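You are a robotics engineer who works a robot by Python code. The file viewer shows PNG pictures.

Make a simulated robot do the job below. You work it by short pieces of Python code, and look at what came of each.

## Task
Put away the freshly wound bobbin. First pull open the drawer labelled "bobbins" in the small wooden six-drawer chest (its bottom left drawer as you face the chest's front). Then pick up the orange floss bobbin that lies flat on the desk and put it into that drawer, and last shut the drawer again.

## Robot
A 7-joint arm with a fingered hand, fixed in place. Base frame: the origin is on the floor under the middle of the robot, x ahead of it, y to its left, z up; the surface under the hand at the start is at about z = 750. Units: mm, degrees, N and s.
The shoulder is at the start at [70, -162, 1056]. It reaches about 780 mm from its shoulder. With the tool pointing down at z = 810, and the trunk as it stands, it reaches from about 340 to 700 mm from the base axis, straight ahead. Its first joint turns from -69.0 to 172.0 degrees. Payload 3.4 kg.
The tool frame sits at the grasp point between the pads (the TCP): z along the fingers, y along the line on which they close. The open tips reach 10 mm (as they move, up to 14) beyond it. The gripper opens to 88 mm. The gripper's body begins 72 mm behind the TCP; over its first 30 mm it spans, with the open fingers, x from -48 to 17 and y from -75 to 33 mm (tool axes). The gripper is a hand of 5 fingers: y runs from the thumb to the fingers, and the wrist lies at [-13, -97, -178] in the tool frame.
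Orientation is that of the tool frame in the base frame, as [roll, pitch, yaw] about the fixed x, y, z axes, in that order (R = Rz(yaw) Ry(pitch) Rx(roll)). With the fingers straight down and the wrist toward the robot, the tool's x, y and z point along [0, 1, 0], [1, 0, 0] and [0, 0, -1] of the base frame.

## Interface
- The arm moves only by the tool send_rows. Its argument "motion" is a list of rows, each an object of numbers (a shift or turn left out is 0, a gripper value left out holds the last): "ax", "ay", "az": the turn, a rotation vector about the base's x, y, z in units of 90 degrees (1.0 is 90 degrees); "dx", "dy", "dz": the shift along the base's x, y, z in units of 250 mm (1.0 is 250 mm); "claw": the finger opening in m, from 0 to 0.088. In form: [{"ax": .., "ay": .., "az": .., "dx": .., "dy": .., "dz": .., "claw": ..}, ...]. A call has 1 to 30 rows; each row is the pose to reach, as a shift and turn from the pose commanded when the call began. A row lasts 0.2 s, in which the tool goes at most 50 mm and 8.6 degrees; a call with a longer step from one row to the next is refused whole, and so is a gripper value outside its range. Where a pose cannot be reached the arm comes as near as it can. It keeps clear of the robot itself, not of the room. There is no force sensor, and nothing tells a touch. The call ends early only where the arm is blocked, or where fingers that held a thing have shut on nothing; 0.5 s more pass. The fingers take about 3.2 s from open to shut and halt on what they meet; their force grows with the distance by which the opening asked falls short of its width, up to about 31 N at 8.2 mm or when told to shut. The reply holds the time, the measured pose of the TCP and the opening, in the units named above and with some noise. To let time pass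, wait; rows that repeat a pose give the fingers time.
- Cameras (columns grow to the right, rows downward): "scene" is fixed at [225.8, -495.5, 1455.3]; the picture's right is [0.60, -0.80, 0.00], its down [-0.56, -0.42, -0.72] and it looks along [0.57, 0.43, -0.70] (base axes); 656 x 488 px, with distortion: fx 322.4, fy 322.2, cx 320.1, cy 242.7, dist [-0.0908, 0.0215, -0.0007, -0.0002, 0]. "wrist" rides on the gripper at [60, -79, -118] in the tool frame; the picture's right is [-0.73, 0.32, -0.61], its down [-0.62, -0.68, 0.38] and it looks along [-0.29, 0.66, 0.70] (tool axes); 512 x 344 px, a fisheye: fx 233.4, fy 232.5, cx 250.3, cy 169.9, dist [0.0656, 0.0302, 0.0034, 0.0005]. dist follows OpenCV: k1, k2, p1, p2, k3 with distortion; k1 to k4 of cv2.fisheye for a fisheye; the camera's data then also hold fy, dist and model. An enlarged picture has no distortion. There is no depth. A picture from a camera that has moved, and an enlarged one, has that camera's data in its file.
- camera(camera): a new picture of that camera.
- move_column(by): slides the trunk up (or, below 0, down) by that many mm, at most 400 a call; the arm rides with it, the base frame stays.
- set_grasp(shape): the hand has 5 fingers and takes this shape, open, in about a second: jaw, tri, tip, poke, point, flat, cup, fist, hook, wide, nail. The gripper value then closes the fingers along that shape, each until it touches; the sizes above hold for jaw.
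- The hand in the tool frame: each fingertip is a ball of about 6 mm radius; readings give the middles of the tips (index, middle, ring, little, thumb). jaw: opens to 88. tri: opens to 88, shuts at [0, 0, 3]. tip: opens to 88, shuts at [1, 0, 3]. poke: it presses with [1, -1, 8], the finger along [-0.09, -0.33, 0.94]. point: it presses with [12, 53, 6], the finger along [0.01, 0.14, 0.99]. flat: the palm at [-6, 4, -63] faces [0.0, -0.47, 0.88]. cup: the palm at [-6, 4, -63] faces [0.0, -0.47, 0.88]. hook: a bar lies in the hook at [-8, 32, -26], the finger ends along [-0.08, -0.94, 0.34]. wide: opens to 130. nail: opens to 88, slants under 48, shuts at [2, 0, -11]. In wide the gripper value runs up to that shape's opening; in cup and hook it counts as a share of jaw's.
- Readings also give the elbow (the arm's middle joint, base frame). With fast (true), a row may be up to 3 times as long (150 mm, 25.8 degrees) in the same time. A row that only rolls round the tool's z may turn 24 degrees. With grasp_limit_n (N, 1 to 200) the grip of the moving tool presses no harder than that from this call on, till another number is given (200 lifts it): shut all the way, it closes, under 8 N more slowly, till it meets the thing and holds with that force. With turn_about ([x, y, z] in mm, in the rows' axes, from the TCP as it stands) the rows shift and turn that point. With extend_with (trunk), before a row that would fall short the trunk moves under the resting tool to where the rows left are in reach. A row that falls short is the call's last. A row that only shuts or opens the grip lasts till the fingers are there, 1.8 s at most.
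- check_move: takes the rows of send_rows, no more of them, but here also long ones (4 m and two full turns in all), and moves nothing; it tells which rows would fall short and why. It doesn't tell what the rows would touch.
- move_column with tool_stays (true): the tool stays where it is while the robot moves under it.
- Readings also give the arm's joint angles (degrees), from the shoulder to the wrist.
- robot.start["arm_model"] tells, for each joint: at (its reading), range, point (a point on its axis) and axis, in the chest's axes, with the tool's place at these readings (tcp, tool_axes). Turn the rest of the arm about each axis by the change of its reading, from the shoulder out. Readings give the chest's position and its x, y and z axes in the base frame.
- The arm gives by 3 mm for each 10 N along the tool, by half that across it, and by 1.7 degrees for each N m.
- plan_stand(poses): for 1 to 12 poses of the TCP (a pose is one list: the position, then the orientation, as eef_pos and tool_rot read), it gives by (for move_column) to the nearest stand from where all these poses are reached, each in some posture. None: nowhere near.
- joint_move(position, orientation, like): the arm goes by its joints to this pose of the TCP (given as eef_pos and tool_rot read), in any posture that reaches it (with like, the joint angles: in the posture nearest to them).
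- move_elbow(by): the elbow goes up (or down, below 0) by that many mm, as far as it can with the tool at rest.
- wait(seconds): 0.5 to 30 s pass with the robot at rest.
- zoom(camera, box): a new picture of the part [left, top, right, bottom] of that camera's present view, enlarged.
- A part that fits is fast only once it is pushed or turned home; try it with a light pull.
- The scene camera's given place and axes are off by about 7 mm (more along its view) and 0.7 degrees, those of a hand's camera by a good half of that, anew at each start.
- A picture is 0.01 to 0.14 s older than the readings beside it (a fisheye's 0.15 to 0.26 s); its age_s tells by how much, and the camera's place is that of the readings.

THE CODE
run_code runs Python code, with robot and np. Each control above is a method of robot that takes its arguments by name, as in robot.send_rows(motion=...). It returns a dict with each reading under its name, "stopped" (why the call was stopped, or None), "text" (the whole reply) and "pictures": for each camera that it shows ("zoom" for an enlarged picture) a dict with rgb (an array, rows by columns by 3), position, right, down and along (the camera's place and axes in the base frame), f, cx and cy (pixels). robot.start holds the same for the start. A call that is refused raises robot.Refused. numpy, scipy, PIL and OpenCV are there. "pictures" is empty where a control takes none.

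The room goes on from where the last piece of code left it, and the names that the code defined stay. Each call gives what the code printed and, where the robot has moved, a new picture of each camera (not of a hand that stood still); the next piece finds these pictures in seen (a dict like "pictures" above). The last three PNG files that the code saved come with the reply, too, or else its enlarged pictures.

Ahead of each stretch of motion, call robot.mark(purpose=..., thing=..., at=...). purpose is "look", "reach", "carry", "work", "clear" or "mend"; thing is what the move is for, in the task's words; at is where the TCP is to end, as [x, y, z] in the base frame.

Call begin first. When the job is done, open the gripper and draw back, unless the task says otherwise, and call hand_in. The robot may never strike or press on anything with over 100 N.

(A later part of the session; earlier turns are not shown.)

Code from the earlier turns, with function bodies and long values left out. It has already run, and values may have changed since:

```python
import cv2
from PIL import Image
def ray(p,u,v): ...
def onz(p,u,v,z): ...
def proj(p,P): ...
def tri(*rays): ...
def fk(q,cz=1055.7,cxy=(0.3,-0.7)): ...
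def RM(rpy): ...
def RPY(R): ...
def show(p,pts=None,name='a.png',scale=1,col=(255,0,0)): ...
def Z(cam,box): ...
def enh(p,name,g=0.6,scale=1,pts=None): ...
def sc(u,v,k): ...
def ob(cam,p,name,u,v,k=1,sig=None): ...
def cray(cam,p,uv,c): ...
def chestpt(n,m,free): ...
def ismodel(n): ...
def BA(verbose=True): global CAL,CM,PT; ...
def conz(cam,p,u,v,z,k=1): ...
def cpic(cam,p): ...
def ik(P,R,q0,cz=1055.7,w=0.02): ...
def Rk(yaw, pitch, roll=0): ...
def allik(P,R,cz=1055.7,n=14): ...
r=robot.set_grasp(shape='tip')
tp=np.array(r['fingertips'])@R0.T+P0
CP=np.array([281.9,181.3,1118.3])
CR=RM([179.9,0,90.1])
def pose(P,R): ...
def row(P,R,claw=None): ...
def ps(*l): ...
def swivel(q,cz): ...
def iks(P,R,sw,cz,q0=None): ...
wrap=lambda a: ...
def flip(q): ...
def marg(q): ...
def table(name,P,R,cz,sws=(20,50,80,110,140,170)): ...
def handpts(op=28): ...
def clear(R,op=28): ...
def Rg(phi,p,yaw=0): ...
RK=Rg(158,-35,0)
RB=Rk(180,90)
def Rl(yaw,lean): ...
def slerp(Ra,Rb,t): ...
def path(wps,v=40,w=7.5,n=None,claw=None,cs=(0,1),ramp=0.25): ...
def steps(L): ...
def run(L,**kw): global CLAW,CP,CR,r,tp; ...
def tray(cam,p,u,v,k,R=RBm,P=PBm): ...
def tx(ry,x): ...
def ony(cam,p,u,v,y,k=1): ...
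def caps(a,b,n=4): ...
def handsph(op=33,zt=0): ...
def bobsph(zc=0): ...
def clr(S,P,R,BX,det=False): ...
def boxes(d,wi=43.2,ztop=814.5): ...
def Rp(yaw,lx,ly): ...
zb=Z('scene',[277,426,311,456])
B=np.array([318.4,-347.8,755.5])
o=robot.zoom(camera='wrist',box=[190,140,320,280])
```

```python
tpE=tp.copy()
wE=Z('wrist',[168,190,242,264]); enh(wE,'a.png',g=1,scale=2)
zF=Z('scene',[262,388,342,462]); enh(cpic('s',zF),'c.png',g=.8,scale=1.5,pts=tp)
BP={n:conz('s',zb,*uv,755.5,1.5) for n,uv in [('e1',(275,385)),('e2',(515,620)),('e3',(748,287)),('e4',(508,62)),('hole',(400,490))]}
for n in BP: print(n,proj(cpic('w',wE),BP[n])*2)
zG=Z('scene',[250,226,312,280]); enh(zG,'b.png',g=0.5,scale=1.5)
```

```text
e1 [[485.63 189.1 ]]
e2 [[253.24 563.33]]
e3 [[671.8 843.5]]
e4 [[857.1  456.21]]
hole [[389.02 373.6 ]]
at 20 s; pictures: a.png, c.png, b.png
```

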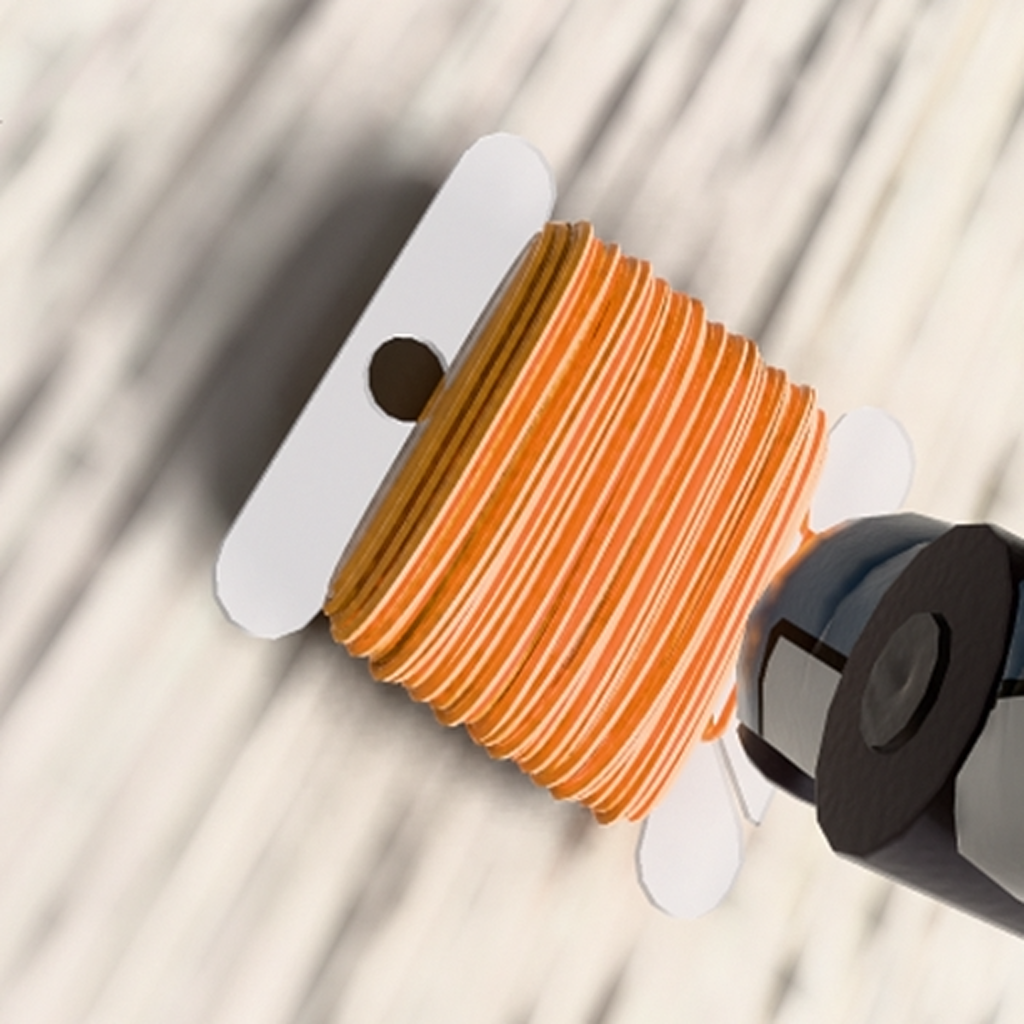

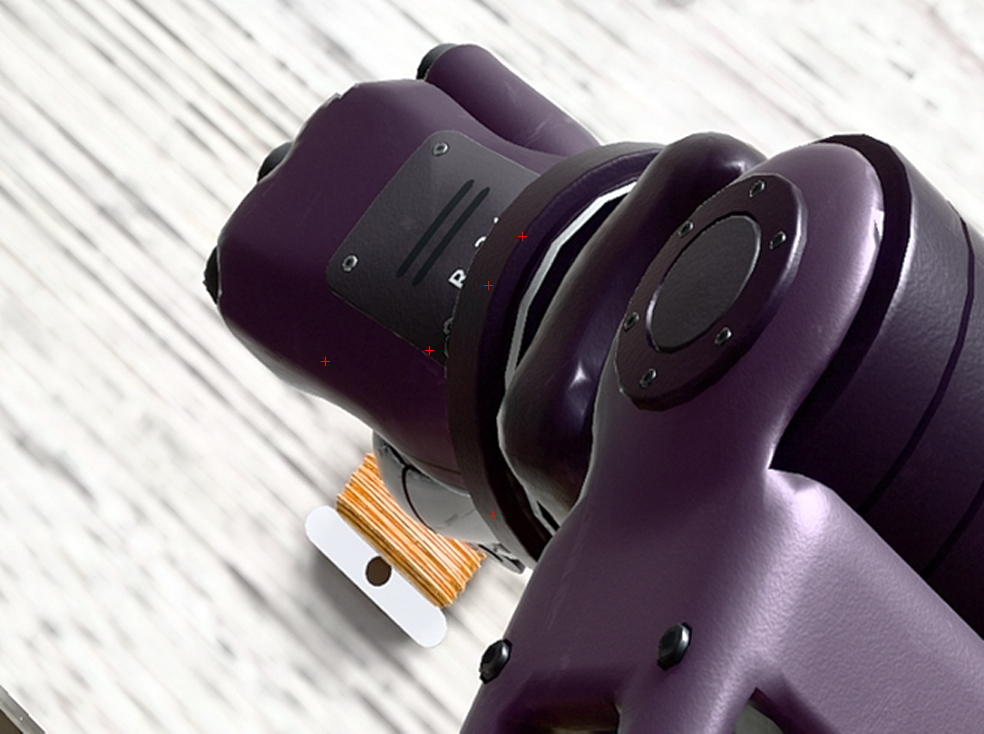

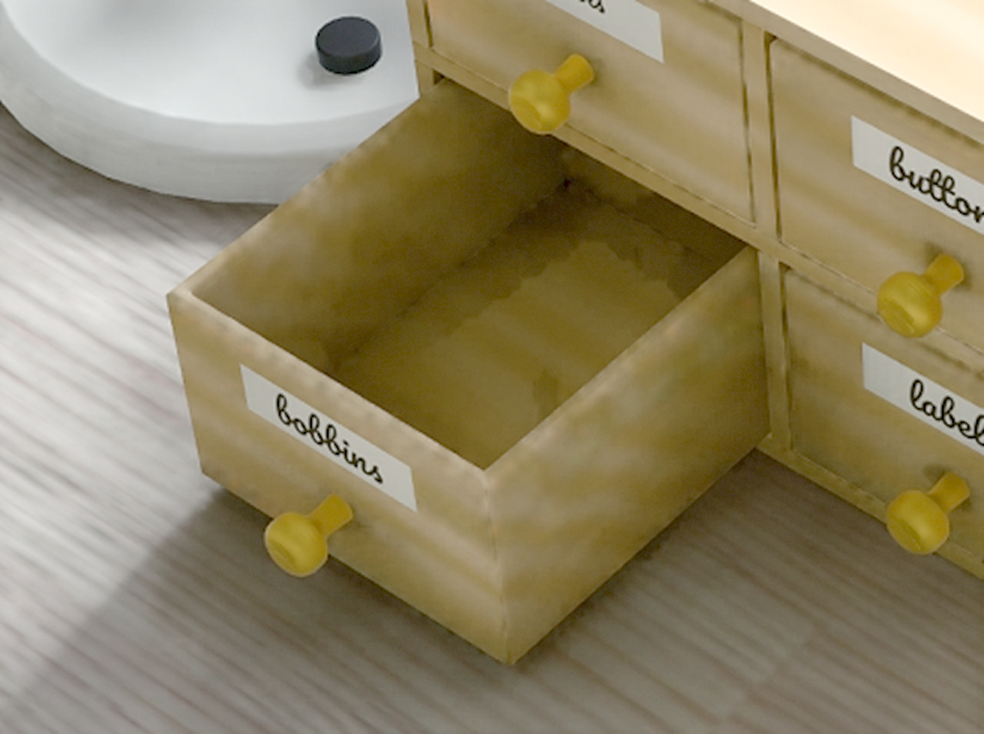

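```python
for n,a,b in [('e1',(275,385),(504,184)),('e2',(515,620),(267,584)),('e3',(748,287),(690,862)),('e4',(508,62),(866,455)),('hole',(400,490),(406,378))]:
    print(n,tri(cray('s',zb,sc(*a,1.5),CAL),cray('w',wE,sc(*b,2),CAL)),conz('w',wE,*b,756,2))
def onx(cam,p,u,v,x,k=1):
    o,d=cray(cam,p,sc(u,v,k),CAL); return o+d*(x-o[0])/d[0]
print(cpic('w',wE)['position'])
ring=[(588,228),(575,270),(540,345),(500,420),(450,505),(400,580),(365,615),(338,635)]
x0=np.mean([conz('w',wE,*ring[i],756,2)[0] for i in(0,-1)]); print(x0)
for uv in ring: print(onx('w',wE,*uv,x0,2))
ring=[(822,412),(820,470),(790,550),(745,645),(700,735),(665,790),(630,820)]
x0=np.mean([conz('w',wE,*ring[i],756,2)[0] for i in(0,-1)]); print(x0)
for uv in ring: print(onx('w',wE,*uv,x0,2))
print('drawer: label BR',conz('s',zG,417,512,PT['f_lBR'][2],1.5),'knob',conz('s',zG,296,544,776.2,1.5))
for n,uv in [('out FL',(167,295)),('in FL',(187,292)),('in FR',(484,470)),('out FR',(487,485)),('in BR',(748,245))]: print(n,conz('s',zG,*uv,814.5,1.5))
print('floor BL',ony('s',zG,566,185,51.3,1.5))
```

```text
e1 (array([ 301.97, -334.24,  759.36]), [np.float64(0.19371196975214486), np.float64(0.19371163505453776)]) [ 303.   -332.44  756.  ]
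e2 (array([ 302.24, -363.28,  756.94]), [np.float64(0.7178897722366033), np.float64(0.7178892815071942)]) [ 303.06 -363.35  756.  ]
e3 (array([ 334.26, -363.77,  759.11]), [np.float64(0.5946530462027079), np.float64(0.5946527660408458)]) [ 335.96 -363.11  756.  ]
e4 (array([ 334.83, -333.33,  757.19]), [np.float64(0.050155382228017326), np.float64(0.050154891615837326)]) [ 335.4 -332.7  756. ]
hole (array([ 303.01, -348.61,  758.47]), [np.float64(0.376363247812364), np.float64(0.37636290851342086)]) [ 303.99 -347.63  756.  ]
[ 259.15 -428.34  928.57]
309.04449237776936
[ 309.04 -332.44  757.93]
[ 309.04 -336.7   760.1 ]
[ 309.04 -343.18  761.48]
[ 309.04 -349.06  761.85]
[ 309.04 -355.2   761.37]
[ 309.04 -360.17  759.88]
[ 309.04 -362.    757.01]
[ 309.04 -362.78  754.02]
330.98893994994546
[ 330.99 -332.03  755.97]
[ 330.99 -337.88  760.01]
[ 330.99 -344.43  761.1 ]
[ 330.99 -351.5   760.95]
[ 330.99 -357.84  760.47]
[ 330.99 -361.42  759.1 ]
[ 330.99 -363.02  756.03]
drawer: label BR [624.31 -15.44 791.09] knob [610.84   9.52 776.2 ]
out FL [623.79  54.06 814.5 ]
in FL [627.03  51.28 814.5 ]
in FR [627.07 -35.1  814.5 ]
out FR [624.35 -38.45 814.5 ]
in BR [710.66 -35.59 814.5 ]
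floor BL [741.82  51.3  759.46]
at 20 s; pictures: none, as the robot has not moved
```

```python
wF=Z('wrist',[90,130,330,344]); zH=Z('scene',[215,340,375,488])
def ortho(p,z,x0=250,x1=470,y0=-440,y1=-220,res=0.5):
    X,Y=np.meshgrid(np.arange(x0,x1,res),np.arange(y0,y1,res)); uv=proj(p,np.c_[X.ravel(),Y.ravel(),np.full(X.size,z)]).reshape(*X.shape,2).astype(np.float32)
    return cv2.remap(np.ascontiguousarray(p['rgb']),uv[...,0],uv[...,1],cv2.INTER_LINEAR)
A=ortho(cpic('w',wF),750.7); Bo=ortho(cpic('s',zH),750.7)
Image.fromarray(np.hstack([A,Bo])).save('a.png')
def hp(a): g=cv2.cvtColor(a,cv2.COLOR_RGB2GRAY).astype(np.float32); return cv2.GaussianBlur(g,(0,0),1.2)-cv2.GaussianBlur(g,(0,0),8)
def match(A,Bo,x0=250,y0=-440,res=.5,w=24,m=12):
    a,b=hp(A),hp(Bo); M=[]
    for i in range(w+m,a.shape[0]-w-m,16):
        for j in range(w+m,a.shape[1]-w-m,16):
            if min(A[i-w:i+w,j-w:j+w].min(),Bo[i-w:i+w,j-w:j+w].min())<60: continue
            c=cv2.matchTemplate(b[i-w-m:i+w+m,j-w-m:j+w+m],a[i-w:i+w,j-w:j+w],cv2.TM_CCOEFF_NORMED); k=np.unravel_index(c.argmax(),c.shape)
            if c.max()>.8 and 0<min(k) and max(k)<2*m:
                sub=lambda l,c0,r:0.5*(l-r)/(l-2*c0+r)
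                M.append((x0+j*res,y0+i*res,res*(k[1]-m+sub(*c[k[0],k[1]-1:k[1]+2])),res*(k[0]-m+sub(*c[k[0]-1:k[0]+2,k[1]]))))
    return np.array(M)
M=match(A,Bo); print(len(M))
T,inl=cv2.estimateAffinePartial2D(M[:,:2]-B[:2],M[:,:2]+M[:,2:]-B[:2],ransacReprojThreshold=.6); sca=np.hypot(T[0,0],T[1,0]); print(T,inl.sum(),sca)
hw=cpic('w',wF)['position'][2]-750.7; hs=cpic('s',zH)['position'][2]-750.7
print('desk z',750.7+(1-sca)/(1/hw-1/hs))
```

```text
81
[[ 0.99 -0.   -1.21]
 [ 0.    0.99 -0.33]] 71 0.993867115107548
desk z 752.1489526007522
at 20 s; pictures: a.png
```

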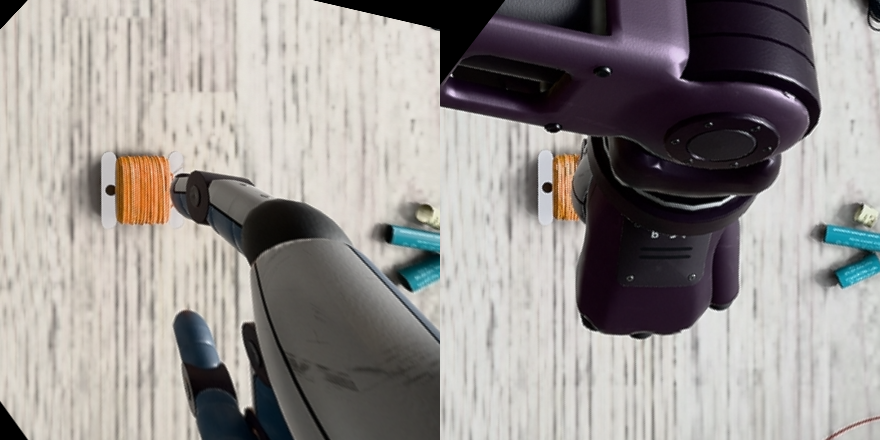

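```python
GB=np.array([319.4,-347.7,760.5])
robot.mark(purpose='reach',thing='orange floss bobbin',at=[float(a) for a in GB])
L=path([(GB,RB)],v=10,claw=44,cs=(0,.25)); print(steps(L)); ck=robot.check_move(motion=[row(*a) for a in L])['text']; print(ck)
if ck.startswith('every'): run(L)
wG=Z('wrist',[190,150,310,280]); enh(cpic('w',wG),'a.png',g=.8,scale=2,pts=np.r_[tp[[0,4]],[(tp[0]+tp[4])/2]])
```

```text
(7, np.float64(9.525733139067805), np.float64(1.990478299895421e-16))
every row is in reach
fingertips at the last pose, as now bent (base frame): [[319.0, -326.0, 757.0], [326.0, -351.0, 799.0], [340.0, -354.0, 806.0], [349.0, -355.0, 812.0], [319.0, -371.0, 758.0]]
time: 21.8
eef_pos: [317.7, -347.4, 758.3]
tool_rot: [-180.0, -0.1, 179.8]
opening: 43.2
shape: tip
fingertips: [[0.0, 28.1, 2.7], [-6.9, -2.9, -39.2], [-21.2, -6.1, -45.9], [-30.4, -7.3, -52.7], [0.2, -27.7, 2.1]]
joint angles: [100.3, 90.8, -123.7, 103.2, 124.7, -63.9, -93.6]
elbow: [92.6, -469.7, 1040.5]
joints allow a turn about the tool's z of: [60.0, -60.0]
trunk travel left (down, up): [-542.0, 398.0]
chest position: [-0.4, -1.6, 1054.4]
chest axes: [[1.0, 0.0, 0.0], [0.0, 1.0, 0.0025], [0.0, -0.0025, 1.0]]
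stopped: None
cmd [ 319.4 -347.7  760.5] err [-1.7  0.3 -2.2] [ 0.   0.1 -0.2] index [ 317.79 -319.3   755.6 ] thumb [ 317.4 -375.1  756.2]
at 22 s; pictures: scene, wrist, a.png
```

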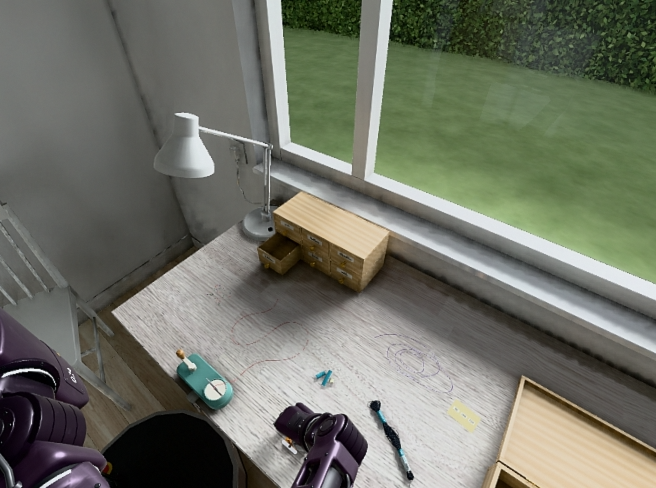

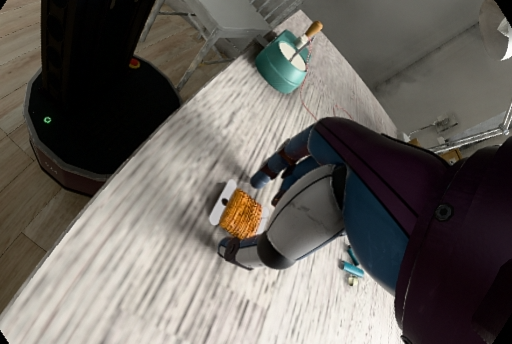

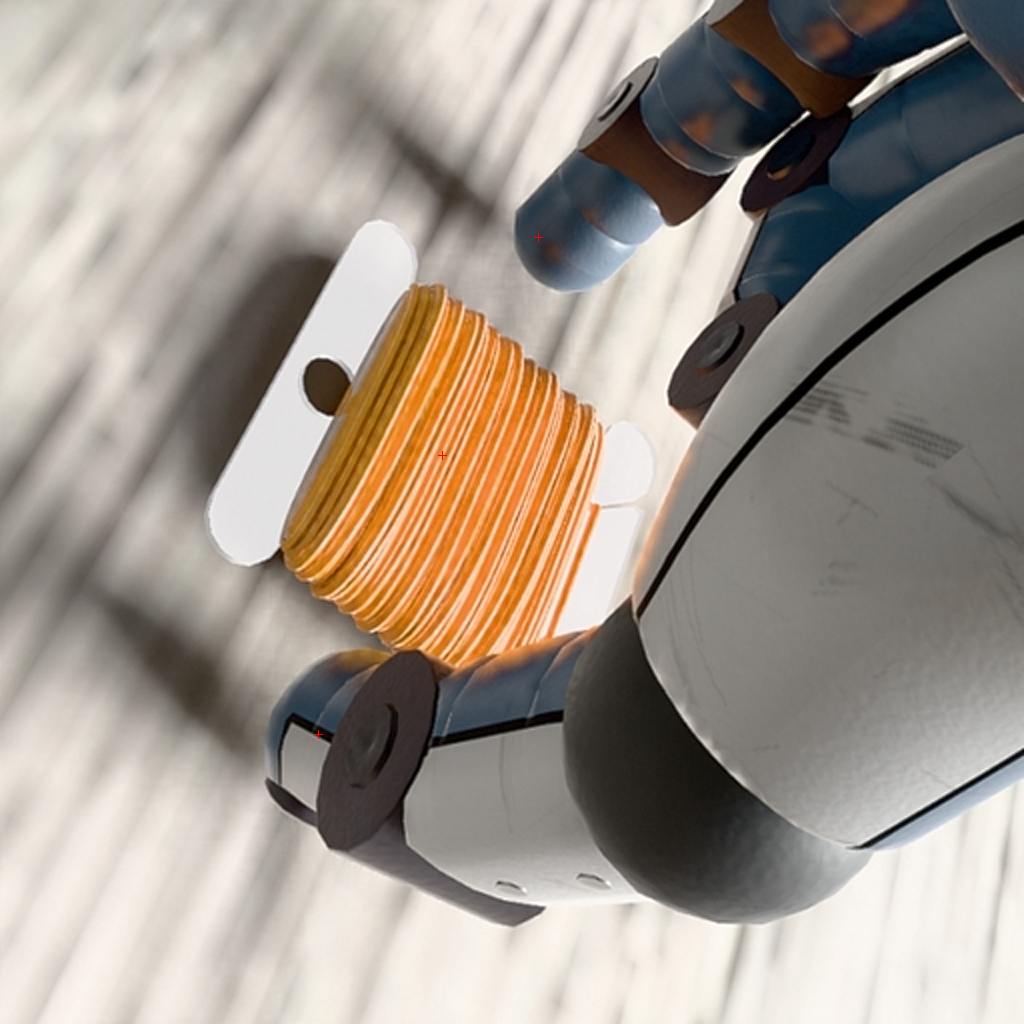

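```python
wH=Z('wrist',[90,90,330,344])
A=ortho(cpic('w',wH),750.7)
M=match(A,Bo); print(len(M))
T,inl=cv2.estimateAffinePartial2D(M[:,:2]-B[:2],M[:,:2]+M[:,2:]-B[:2],ransacReprojThreshold=.6); sca=np.hypot(T[0,0],T[1,0]); print(T,inl.sum(),sca)
hw=cpic('w',wH)['position'][2]-750.7
print('desk z',750.7+(1-sca)/(1/hw-1/hs),'cam',wH['position'],wG['position'],wF['position'],wE['position'])
print(tri(cray('w',wG,sc(327,387,2),CAL),cray('w',wE,sc(406,378,2),CAL)),tri(cray('w',wG,sc(327,387,2),CAL),cray('s',zb,sc(400,490,1.5),CAL)))
zI=Z('scene',[268,420,318,465]); enh(cpic('s',zI),'c.png',g=.8,scale=1.5,pts=tp)
```

```text
72
[[ 1.   -0.   -2.12]
 [ 0.    1.    0.75]] 68 1.0042399949264955
desk z 750.0475860579974 cam [ 260.4 -425.6  877.5] [ 260.4 -425.6  877.5] [ 258.3 -426.1  928.6] [ 258.3 -426.1  928.6]
(array([ 305.53, -346.27,  752.38]), [np.float64(0.6941213408414515), np.float64(0.6941216091622614)]) (array([ 303.94, -348.39,  755.9 ]), [np.float64(1.0677304620999075), np.float64(1.067731651949448)])
at 22 s; pictures: c.png
```

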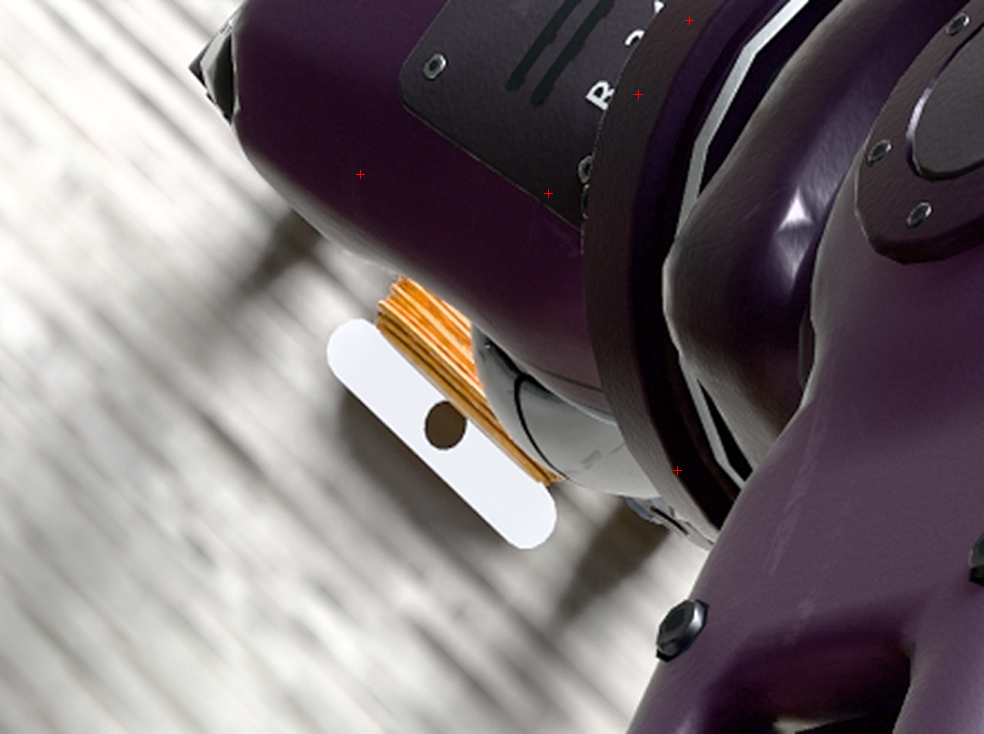

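```python
GB2=GB+[0,0,-1.0]
run([(GB2,RB,44),(GB2,RB,0)],grasp_limit_n=5)
wG=Z('wrist',[190,150,310,280]); enh(cpic('w',wG),'a.png',g=.8,scale=2,pts=np.r_[tp[[0,4]],[(tp[0]+tp[4])/2]])
```

```text
time: 23.6
eef_pos: [318.8, -349.5, 760.3]
tool_rot: [-180.0, 0.0, 179.8]
opening: 25.5
shape: tip
fingertips: [[0.0, 19.4, 3.1], [-6.9, -3.4, -44.3], [-20.8, -6.1, -49.9], [-30.2, -7.1, -54.7], [0.5, -19.6, 1.9]]
joint angles: [100.3, 90.9, -123.7, 103.0, 124.7, -64.1, -93.8]
elbow: [92.6, -469.7, 1040.5]
joints allow a turn about the tool's z of: [60.0, -60.0]
trunk travel left (down, up): [-542.0, 398.0]
chest position: [-0.6, -1.3, 1054.5]
chest axes: [[1.0, 0.0, 0.0002], [0.0, 1.0, 0.0022], [-0.0002, -0.0022, 1.0]]
stopped: None
cmd [ 319.4 -347.7  759.5] err [-0.6 -1.8  0.8] [-0.  -0.  -0.2] index [ 318.87 -330.1   757.2 ] thumb [ 318.23 -369.1   758.4 ]
at 24 s; pictures: scene, wrist, a.png
```

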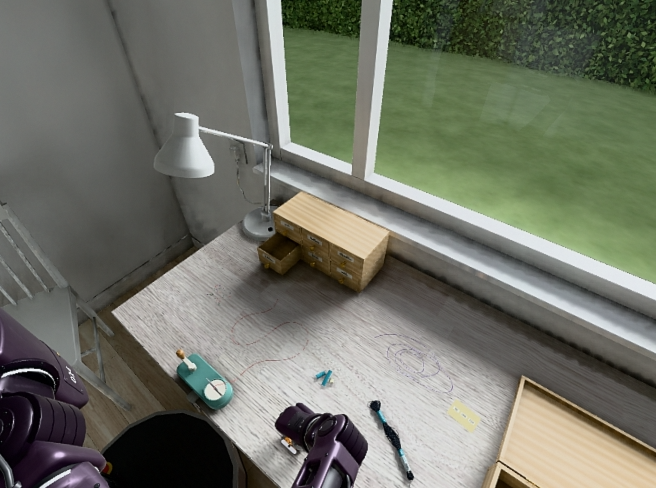

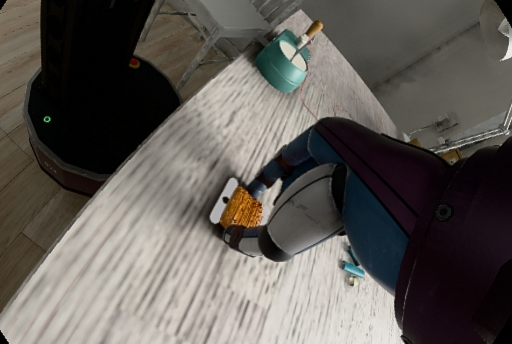

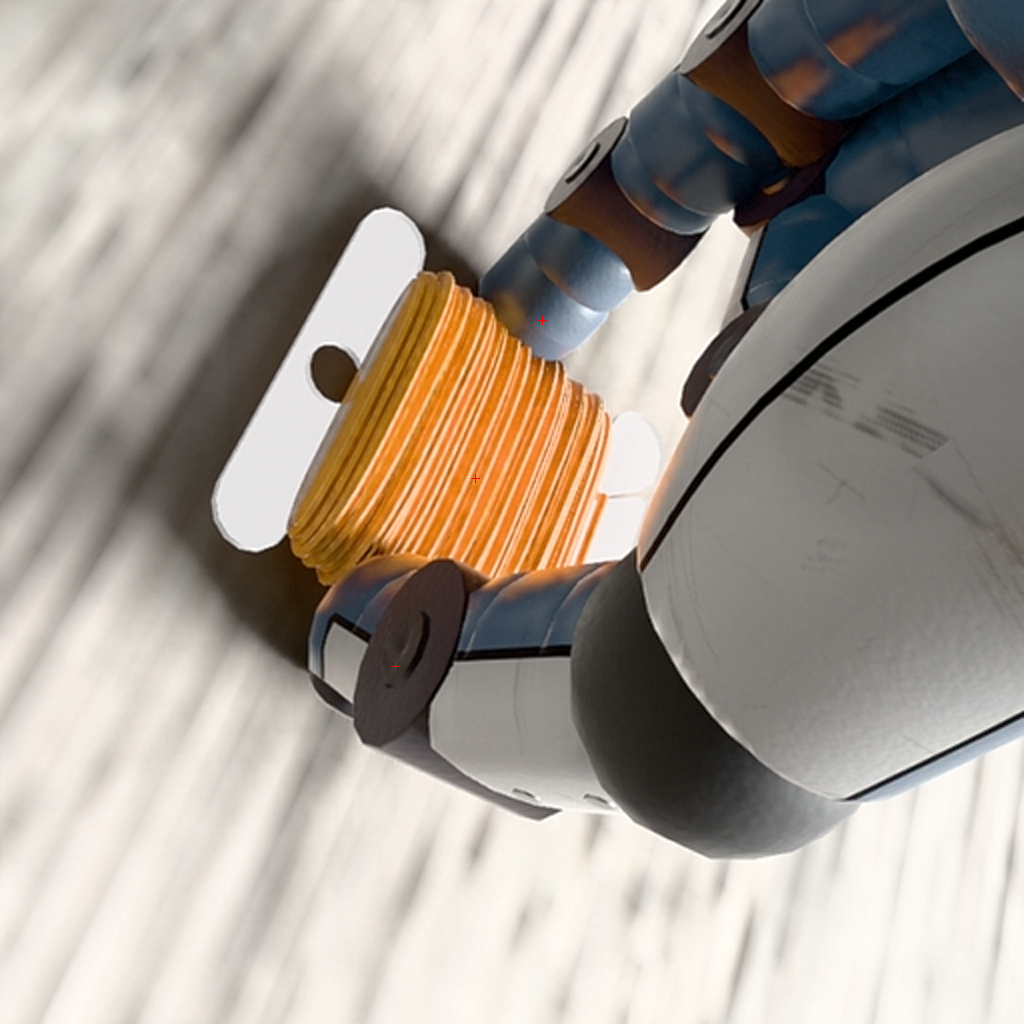

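```python
robot.mark(purpose='carry',thing='orange floss bobbin',at=[float(a) for a in GB2+[0,0,32]])
L=path([(GB2+[0,0,32],RB)],v=8); print(steps(L)); run(L)
wI=Z('wrist',[190,150,310,280]); enh(cpic('w',wI),'a.png',g=.8,scale=2,pts=np.r_[tp[[0,4]],[(tp[0]+tp[4])/2]])
```

```text
(6, np.float64(7.111111111111086), np.float64(0.0))
time: 25.0
eef_pos: [319.5, -347.8, 787.5]
tool_rot: [-179.9, 0.0, 179.8]
opening: 7.5
shape: tip
fingertips: [[1.0, 8.3, 4.4], [-6.8, -3.0, -39.9], [-21.0, -6.2, -46.0], [-30.7, -6.8, -50.7], [0.0, -9.4, 2.3]]
joint angles: [102.5, 93.0, -119.4, 105.2, 123.4, -69.3, -89.4]
elbow: [81.0, -470.7, 1040.5]
joints allow a turn about the tool's z of: [110.0, -30.0]
trunk travel left (down, up): [-541.0, 399.0]
chest position: [-0.5, -1.5, 1054.4]
chest axes: [[1.0, 0.0, 0.0], [0.0, 1.0, 0.0024], [0.0, -0.0024, 1.0]]
stopped in row 6: the held thing left the tool; the commanded pose is now the measured one
stopped: stopped in row 6: the held thing left the tool; the commanded pose is now the measured one
cmd [ 319.5 -347.8  787.5] err [0. 0. 0.] [0. 0. 0.] index [ 318.53 -339.5   783.09] thumb [ 319.47 -357.2   785.22]
at 25 s; pictures: scene, wrist, a.png
```

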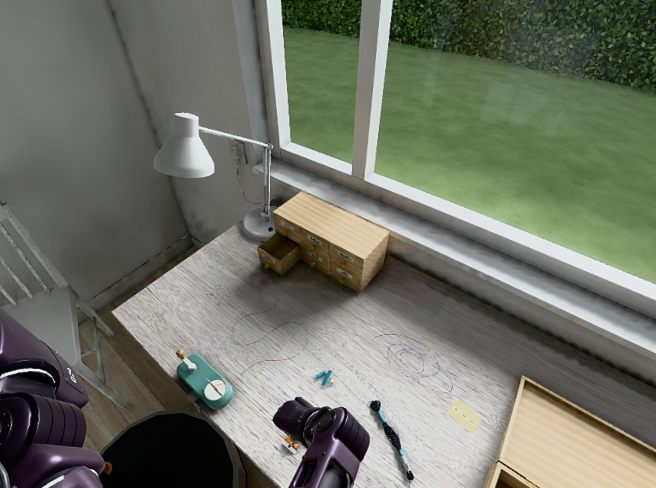

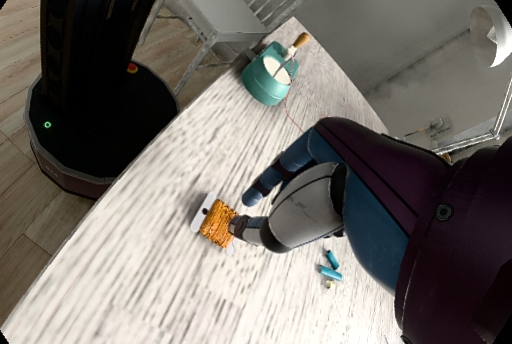

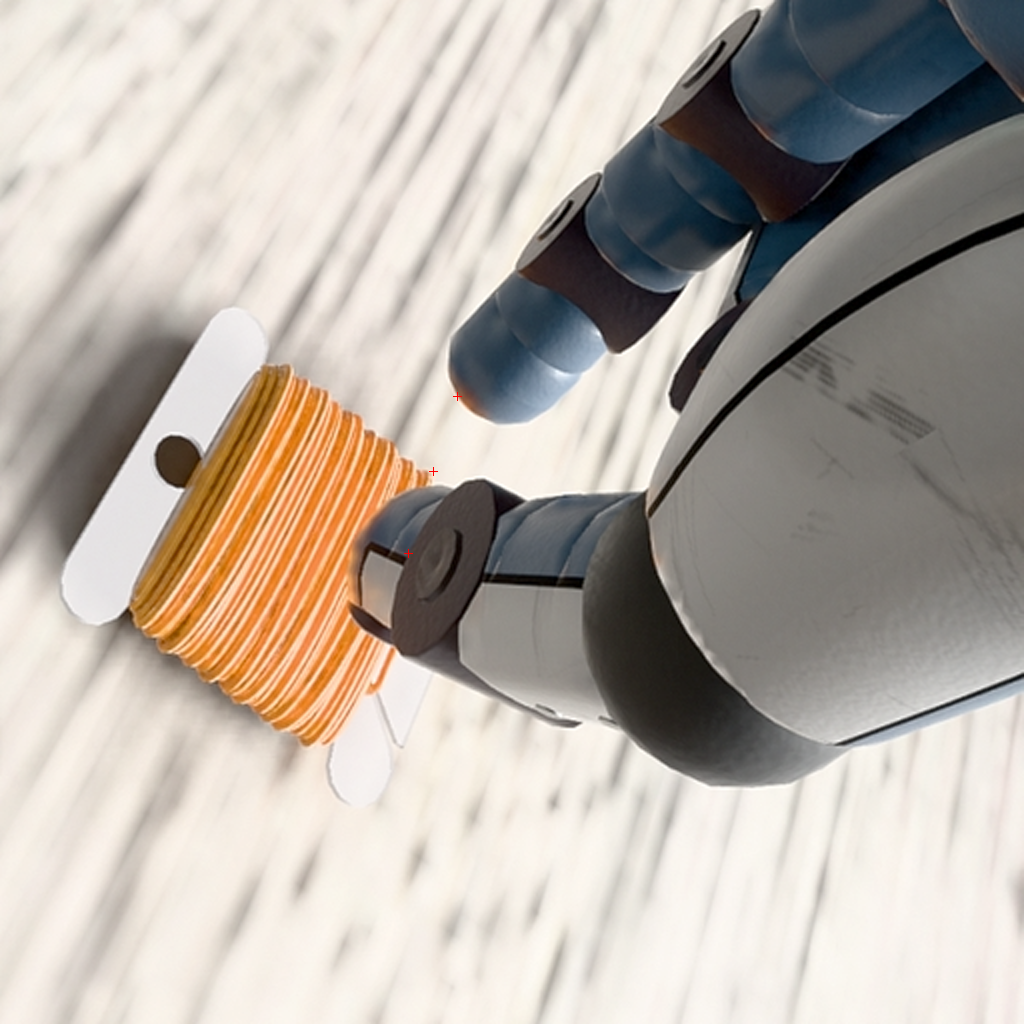

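```python
robot.mark(purpose='mend',thing='orange floss bobbin',at=[319.4,-347.7,758.0])
r=robot.set_grasp(shape='nail'); print(r['text']); CLAW=88
run([(CP,CR,41)])
wJ=Z('wrist',[180,150,310,290]); enh(cpic('w',wJ),'a.png',g=.8,scale=2,pts=np.r_[tp[[0,4]],[BP[n]+[0.5,0,1] for n in BP]])
zI=Z('scene',[268,420,318,465]); enh(cpic('s',zI),'c.png',g=.8,scale=1.5,pts=[BP[n] for n in BP])
```

```text
time: 26.0
eef_pos: [319.4, -347.8, 787.4]
tool_rot: [-180.0, 0.0, 179.8]
opening: 79.3
shape: nail
fingertips: [[0.4, 44.8, 4.5], [-6.8, -3.0, -39.9], [-21.0, -6.2, -46.0], [-30.7, -6.8, -50.7], [-0.7, -47.1, 2.1]]
joint angles: [102.5, 93.0, -119.4, 105.2, 123.4, -69.3, -89.4]
elbow: [81.0, -470.7, 1040.5]
trunk travel left (down, up): [-541.0, 399.0]
chest position: [-0.4, -1.6, 1054.4]
chest axes: [[1.0, 0.0, 0.0], [0.0, 1.0, 0.0025], [0.0, -0.0025, 1.0]]
time: 28.1
eef_pos: [319.4, -347.8, 787.4]
tool_rot: [-180.0, 0.0, 179.8]
opening: 41.0
shape: nail
fingertips: [[1.4, 25.9, -11.1], [-6.8, -3.0, -39.9], [-21.0, -6.2, -46.0], [-30.7, -6.8, -50.7], [0.2, -27.6, -10.7]]
joint angles: [102.5, 93.0, -119.4, 105.2, 123.4, -69.3, -89.4]
elbow: [81.0, -470.7, 1040.5]
joints allow a turn about the tool's z of: [110.0, -30.0]
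trunk travel left (down, up): [-541.0, 399.0]
chest position: [-0.4, -1.6, 1054.4]
chest axes: [[1.0, 0.0, 0.0], [0.0, 1.0, 0.0025], [0.0, -0.0025, 1.0]]
stopped: None
cmd [ 319.5 -347.8  787.5] err [-0.1  0.  -0.1] [ 0.1 -0.   0. ] index [ 318.09 -321.9   798.5 ] thumb [ 319.1 -375.4  798.1]
at 28 s; pictures: scene, wrist, a.png, c.png
```

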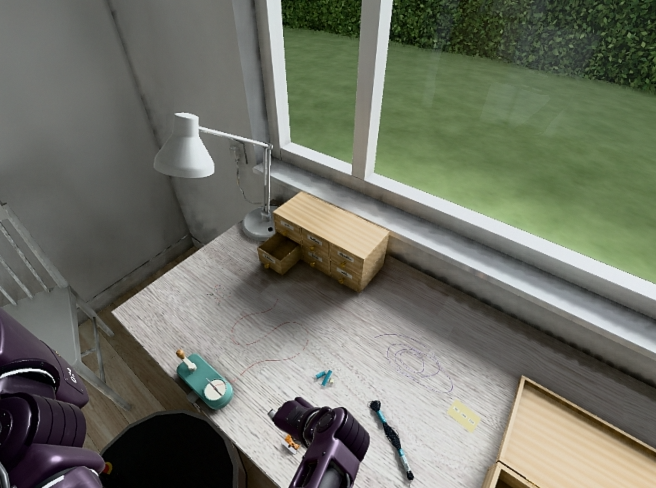

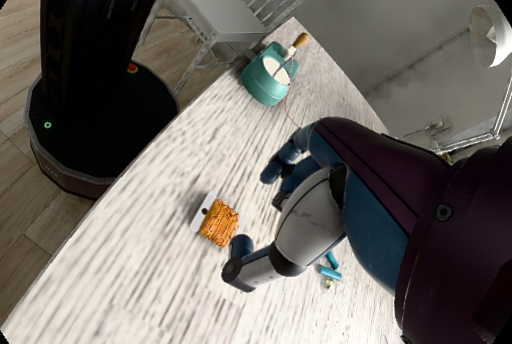

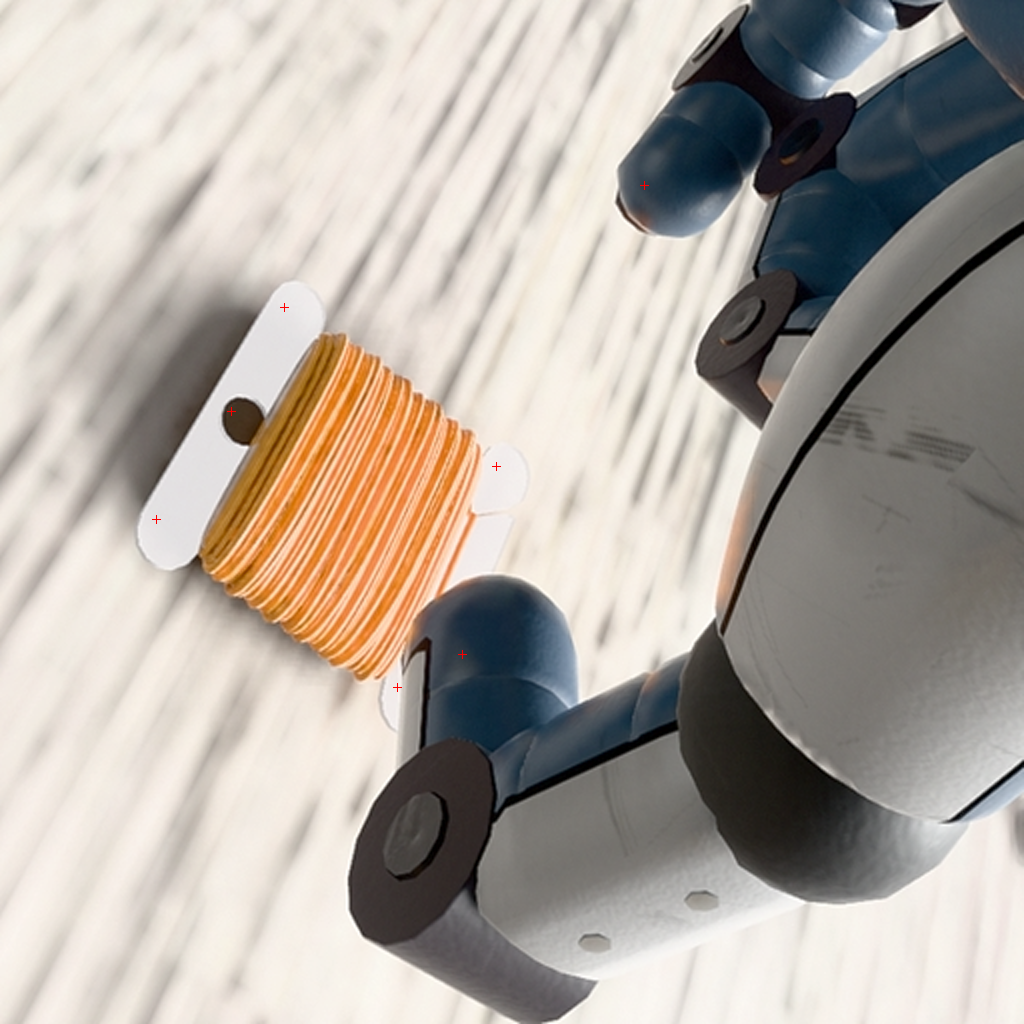

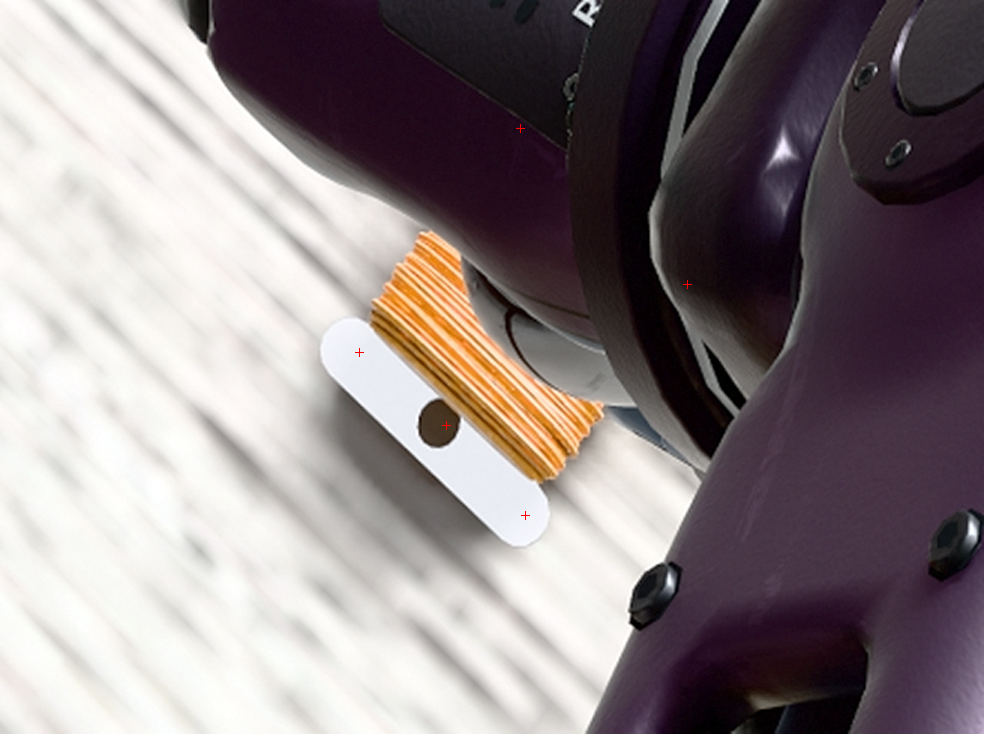

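```python
Rn=RM(r['tool_rot']);Pn=np.array(r['eef_pos'])
wK=Z('wrist',[200,110,360,305]); enh(cpic('w',wK),'a.png',g=.6,scale=2,pts=tp)
print('cam in tool',Rn.T@(wK['position']-Pn),Rn.T@(wJ['position']-Pn))
def trayw(p,u,v,k=2):
    o,d=cray('w',p,sc(u,v,k),CAL); R=RM(r['tool_rot']); return np.array([60,-79,-118.])+R.T@(o-p['position']),R.T@d
print('tIP',tx(trayw(wJ,415,835),8),'ttip',tx(trayw(wJ,492,660),0.2),'itip',tx(trayw(wJ,680,178),1.4),'iDIP',tx(trayw(wJ,708,47),9),'tMCP',tx(trayw(wJ,840,740),1),'mDIP',tx(trayw(wJ,742,320),-1),'mPIP',tx(trayw(wJ,798,140),-1))
zI=Z('scene',[258,392,318,462]); enh(cpic('s',zI),'c.png',g=.7,scale=1.5,pts=[Pn+Rn@[4,y,-35] for y in(30,40,50,60)])
```

```text
cam in tool [  57.83  -78.4  -119.5 ] [  57.83  -78.4  -119.5 ]
tIP [  8.   -47.37 -23.42] ttip [  0.2  -27.63 -10.26] itip [  1.4   26.88 -12.35] iDIP [  9.   34.2 -21.7] tMCP [  1.   -40.61 -53.25] mDIP [ -1.     2.98 -27.73] mPIP [ -1.    26.34 -27.31]
at 28 s; pictures: a.png, c.png
```

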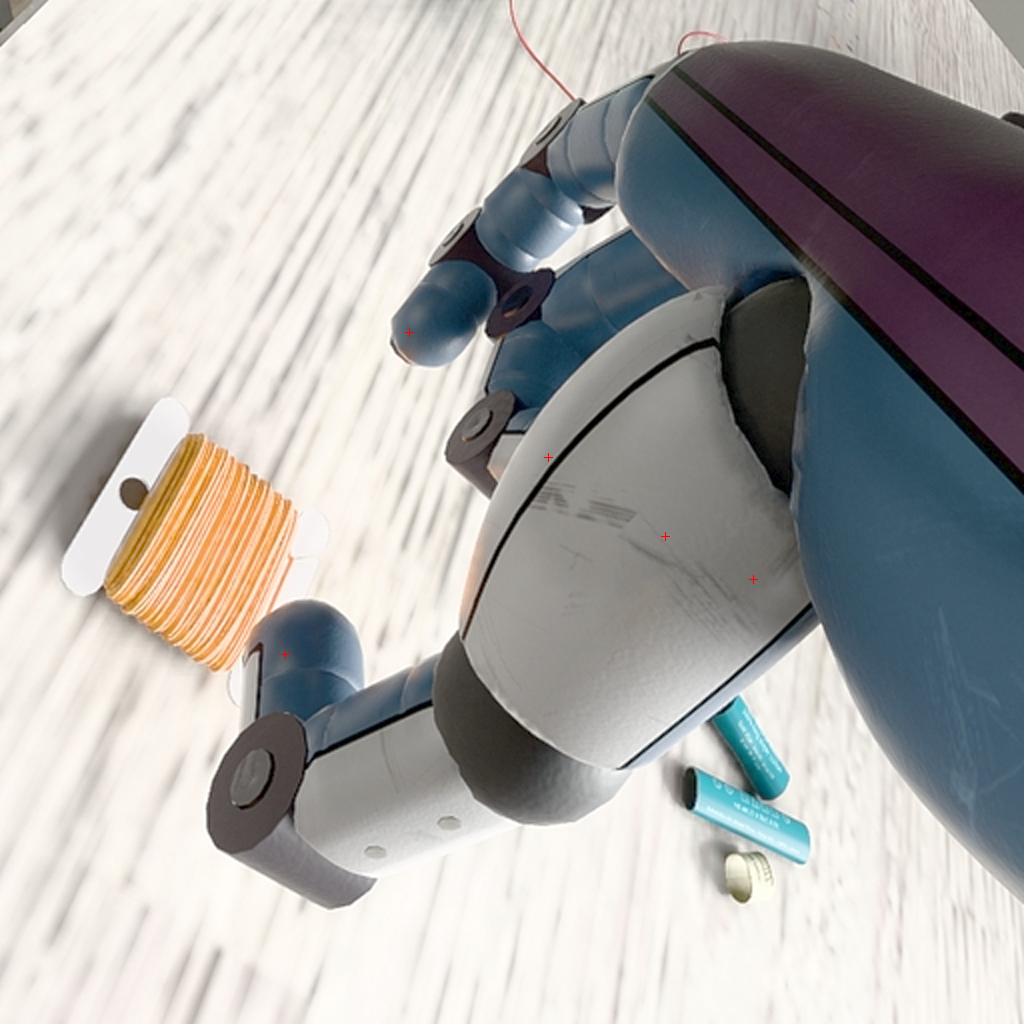

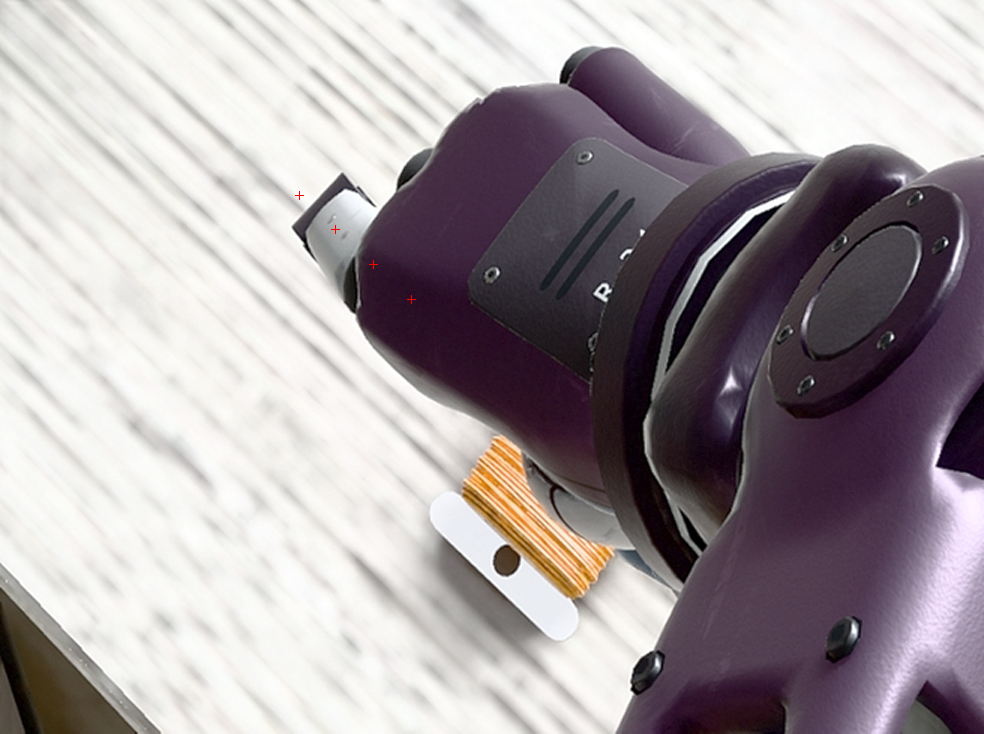

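```python
GN=np.array([320.0,-347.0,744.5])
robot.mark(purpose='mend',thing='orange floss bobbin',at=[float(a) for a in GN])
L=path([(GN,RB)],v=9); print(steps(L)); ck=robot.check_move(motion=[row(*a) for a in L])['text']; print(ck)
if ck.startswith('every'): run(L+[(GN,RB,0)],grasp_limit_n=5)
wG=Z('wrist',[200,140,320,280]); enh(cpic('w',wG),'a.png',g=.7,scale=2,pts=np.r_[tp[[0,4]],[(tp[0]+tp[4])/2]])
```

```text
(7, np.float64(8.19244716041499), np.float64(0.042591766675260885))
every row is in reach
fingertips at the last pose, as now bent (base frame): [[319.0, -321.0, 757.0], [327.0, -350.0, 786.0], [341.0, -353.0, 792.0], [351.0, -354.0, 798.0], [320.0, -375.0, 757.0]]
time: 31.3
eef_pos: [321.2, -347.0, 747.3]
tool_rot: [-180.0, 0.0, 179.8]
opening: 25.4
shape: nail
fingertips: [[1.6, 16.6, -10.8], [-6.6, -2.9, -45.0], [-21.2, -6.6, -50.0], [-30.0, -6.9, -55.2], [1.0, -21.1, -12.2]]
joint angles: [96.8, 89.3, -123.3, 101.9, 125.7, -61.3, -95.7]
elbow: [99.6, -473.0, 1044.5]
joints allow a turn about the tool's z of: [60.0, -70.0]
trunk travel left (down, up): [-541.0, 399.0]
chest position: [-0.7, -1.5, 1054.5]
chest axes: [[1.0, -0.0001, 0.0003], [0.0001, 1.0, 0.0023], [-0.0003, -0.0023, 1.0]]
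stopped: None
cmd [ 320.  -347.   744.5] err [1.2 0.  2.8] [-0.  -0.  -0.2] index [ 319.66 -330.39  758.1 ] thumb [ 320.13 -368.1   759.5 ]
at 31 s; pictures: scene, wrist, a.png
```

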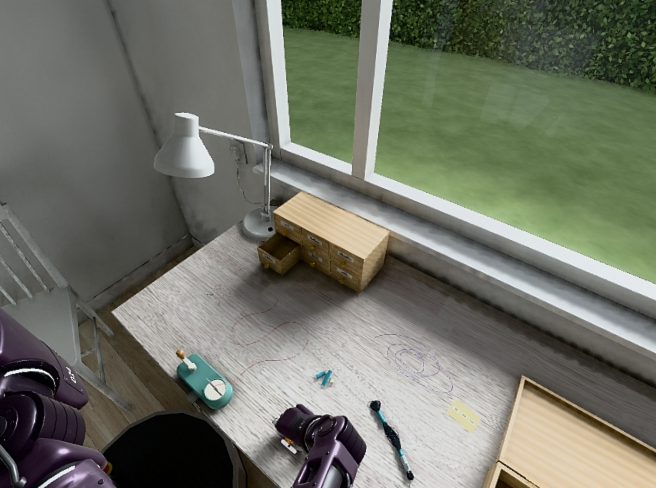

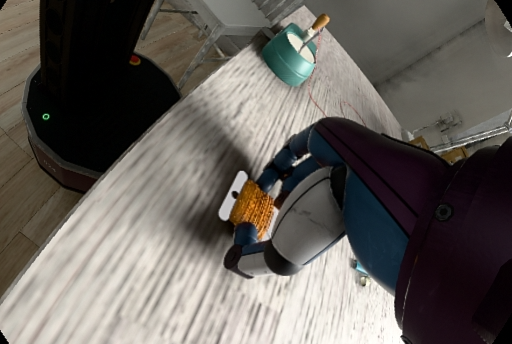

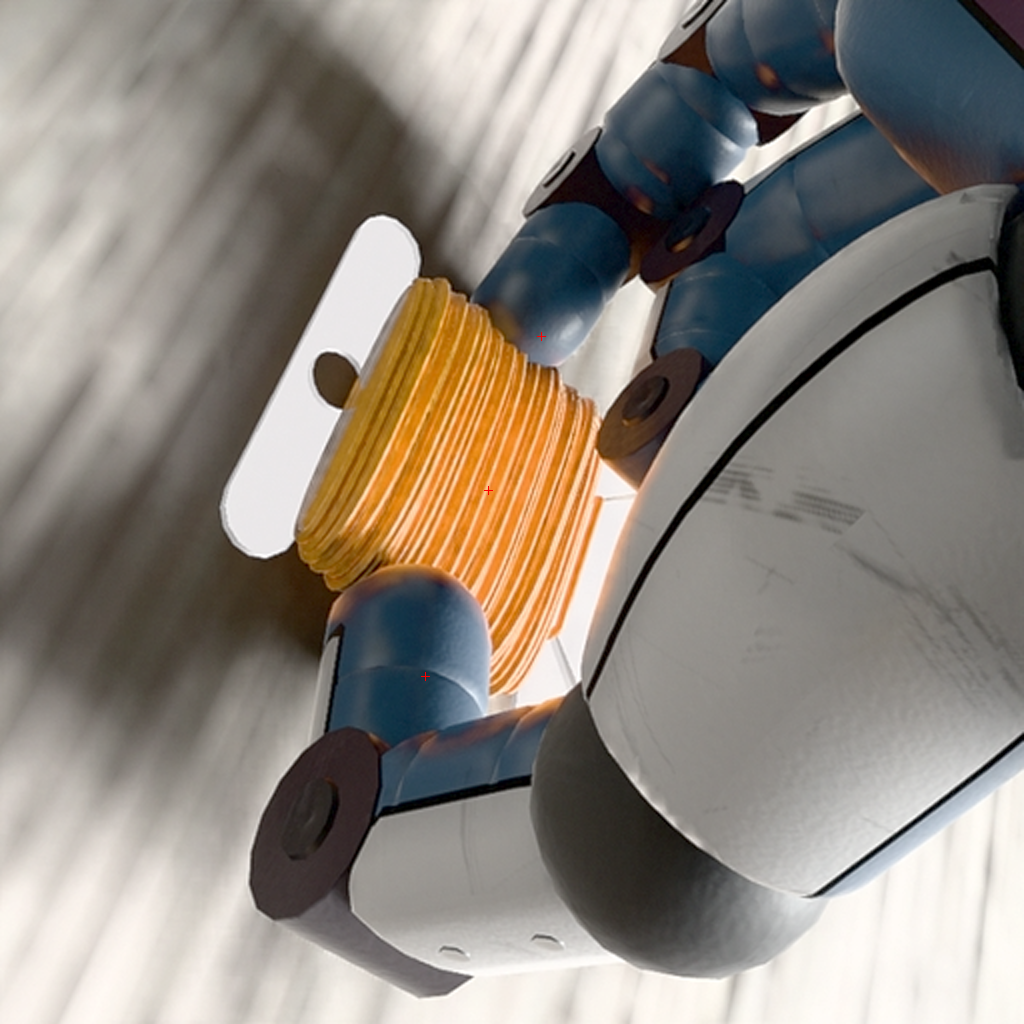

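```python
robot.mark(purpose='carry',thing='orange floss bobbin',at=[float(a) for a in GN+[0,0,32]])
L=[(GN+[0,0,8*i],RB,None) for i in range(1,5)]; run(L)
wI=Z('wrist',[200,140,320,280]); enh(cpic('w',wI),'a.png',g=.7,scale=2,pts=np.r_[tp[[0,4]],[(tp[0]+tp[4])/2]])
```

```text
time: 32.6
eef_pos: [318.7, -348.0, 777.9]
tool_rot: [-179.9, 0.0, 179.8]
opening: 24.8
shape: nail
fingertips: [[1.2, 18.1, -10.1], [-6.9, -1.7, -48.1], [-21.3, -4.9, -53.7], [-31.6, -4.6, -57.9], [1.6, -20.0, -10.5]]
joint angles: [99.4, 92.2, -118.8, 104.6, 123.8, -67.1, -90.9]
elbow: [86.5, -473.0, 1043.2]
joints allow a turn about the tool's z of: [130.0, -40.0]
trunk travel left (down, up): [-541.0, 399.0]
chest position: [-0.4, -1.6, 1054.4]
chest axes: [[1.0, 0.0, 0.0], [0.0, 1.0, 0.0025], [0.0, -0.0025, 1.0]]
stopped: None
cmd [ 320.  -347.   776.5] err [-1.3 -1.   1.4] [-0.1  0.  -0.2] index [ 317.56 -329.88  787.97] thumb [ 317.03 -367.98  788.43]
at 33 s; pictures: scene, wrist, a.png
```

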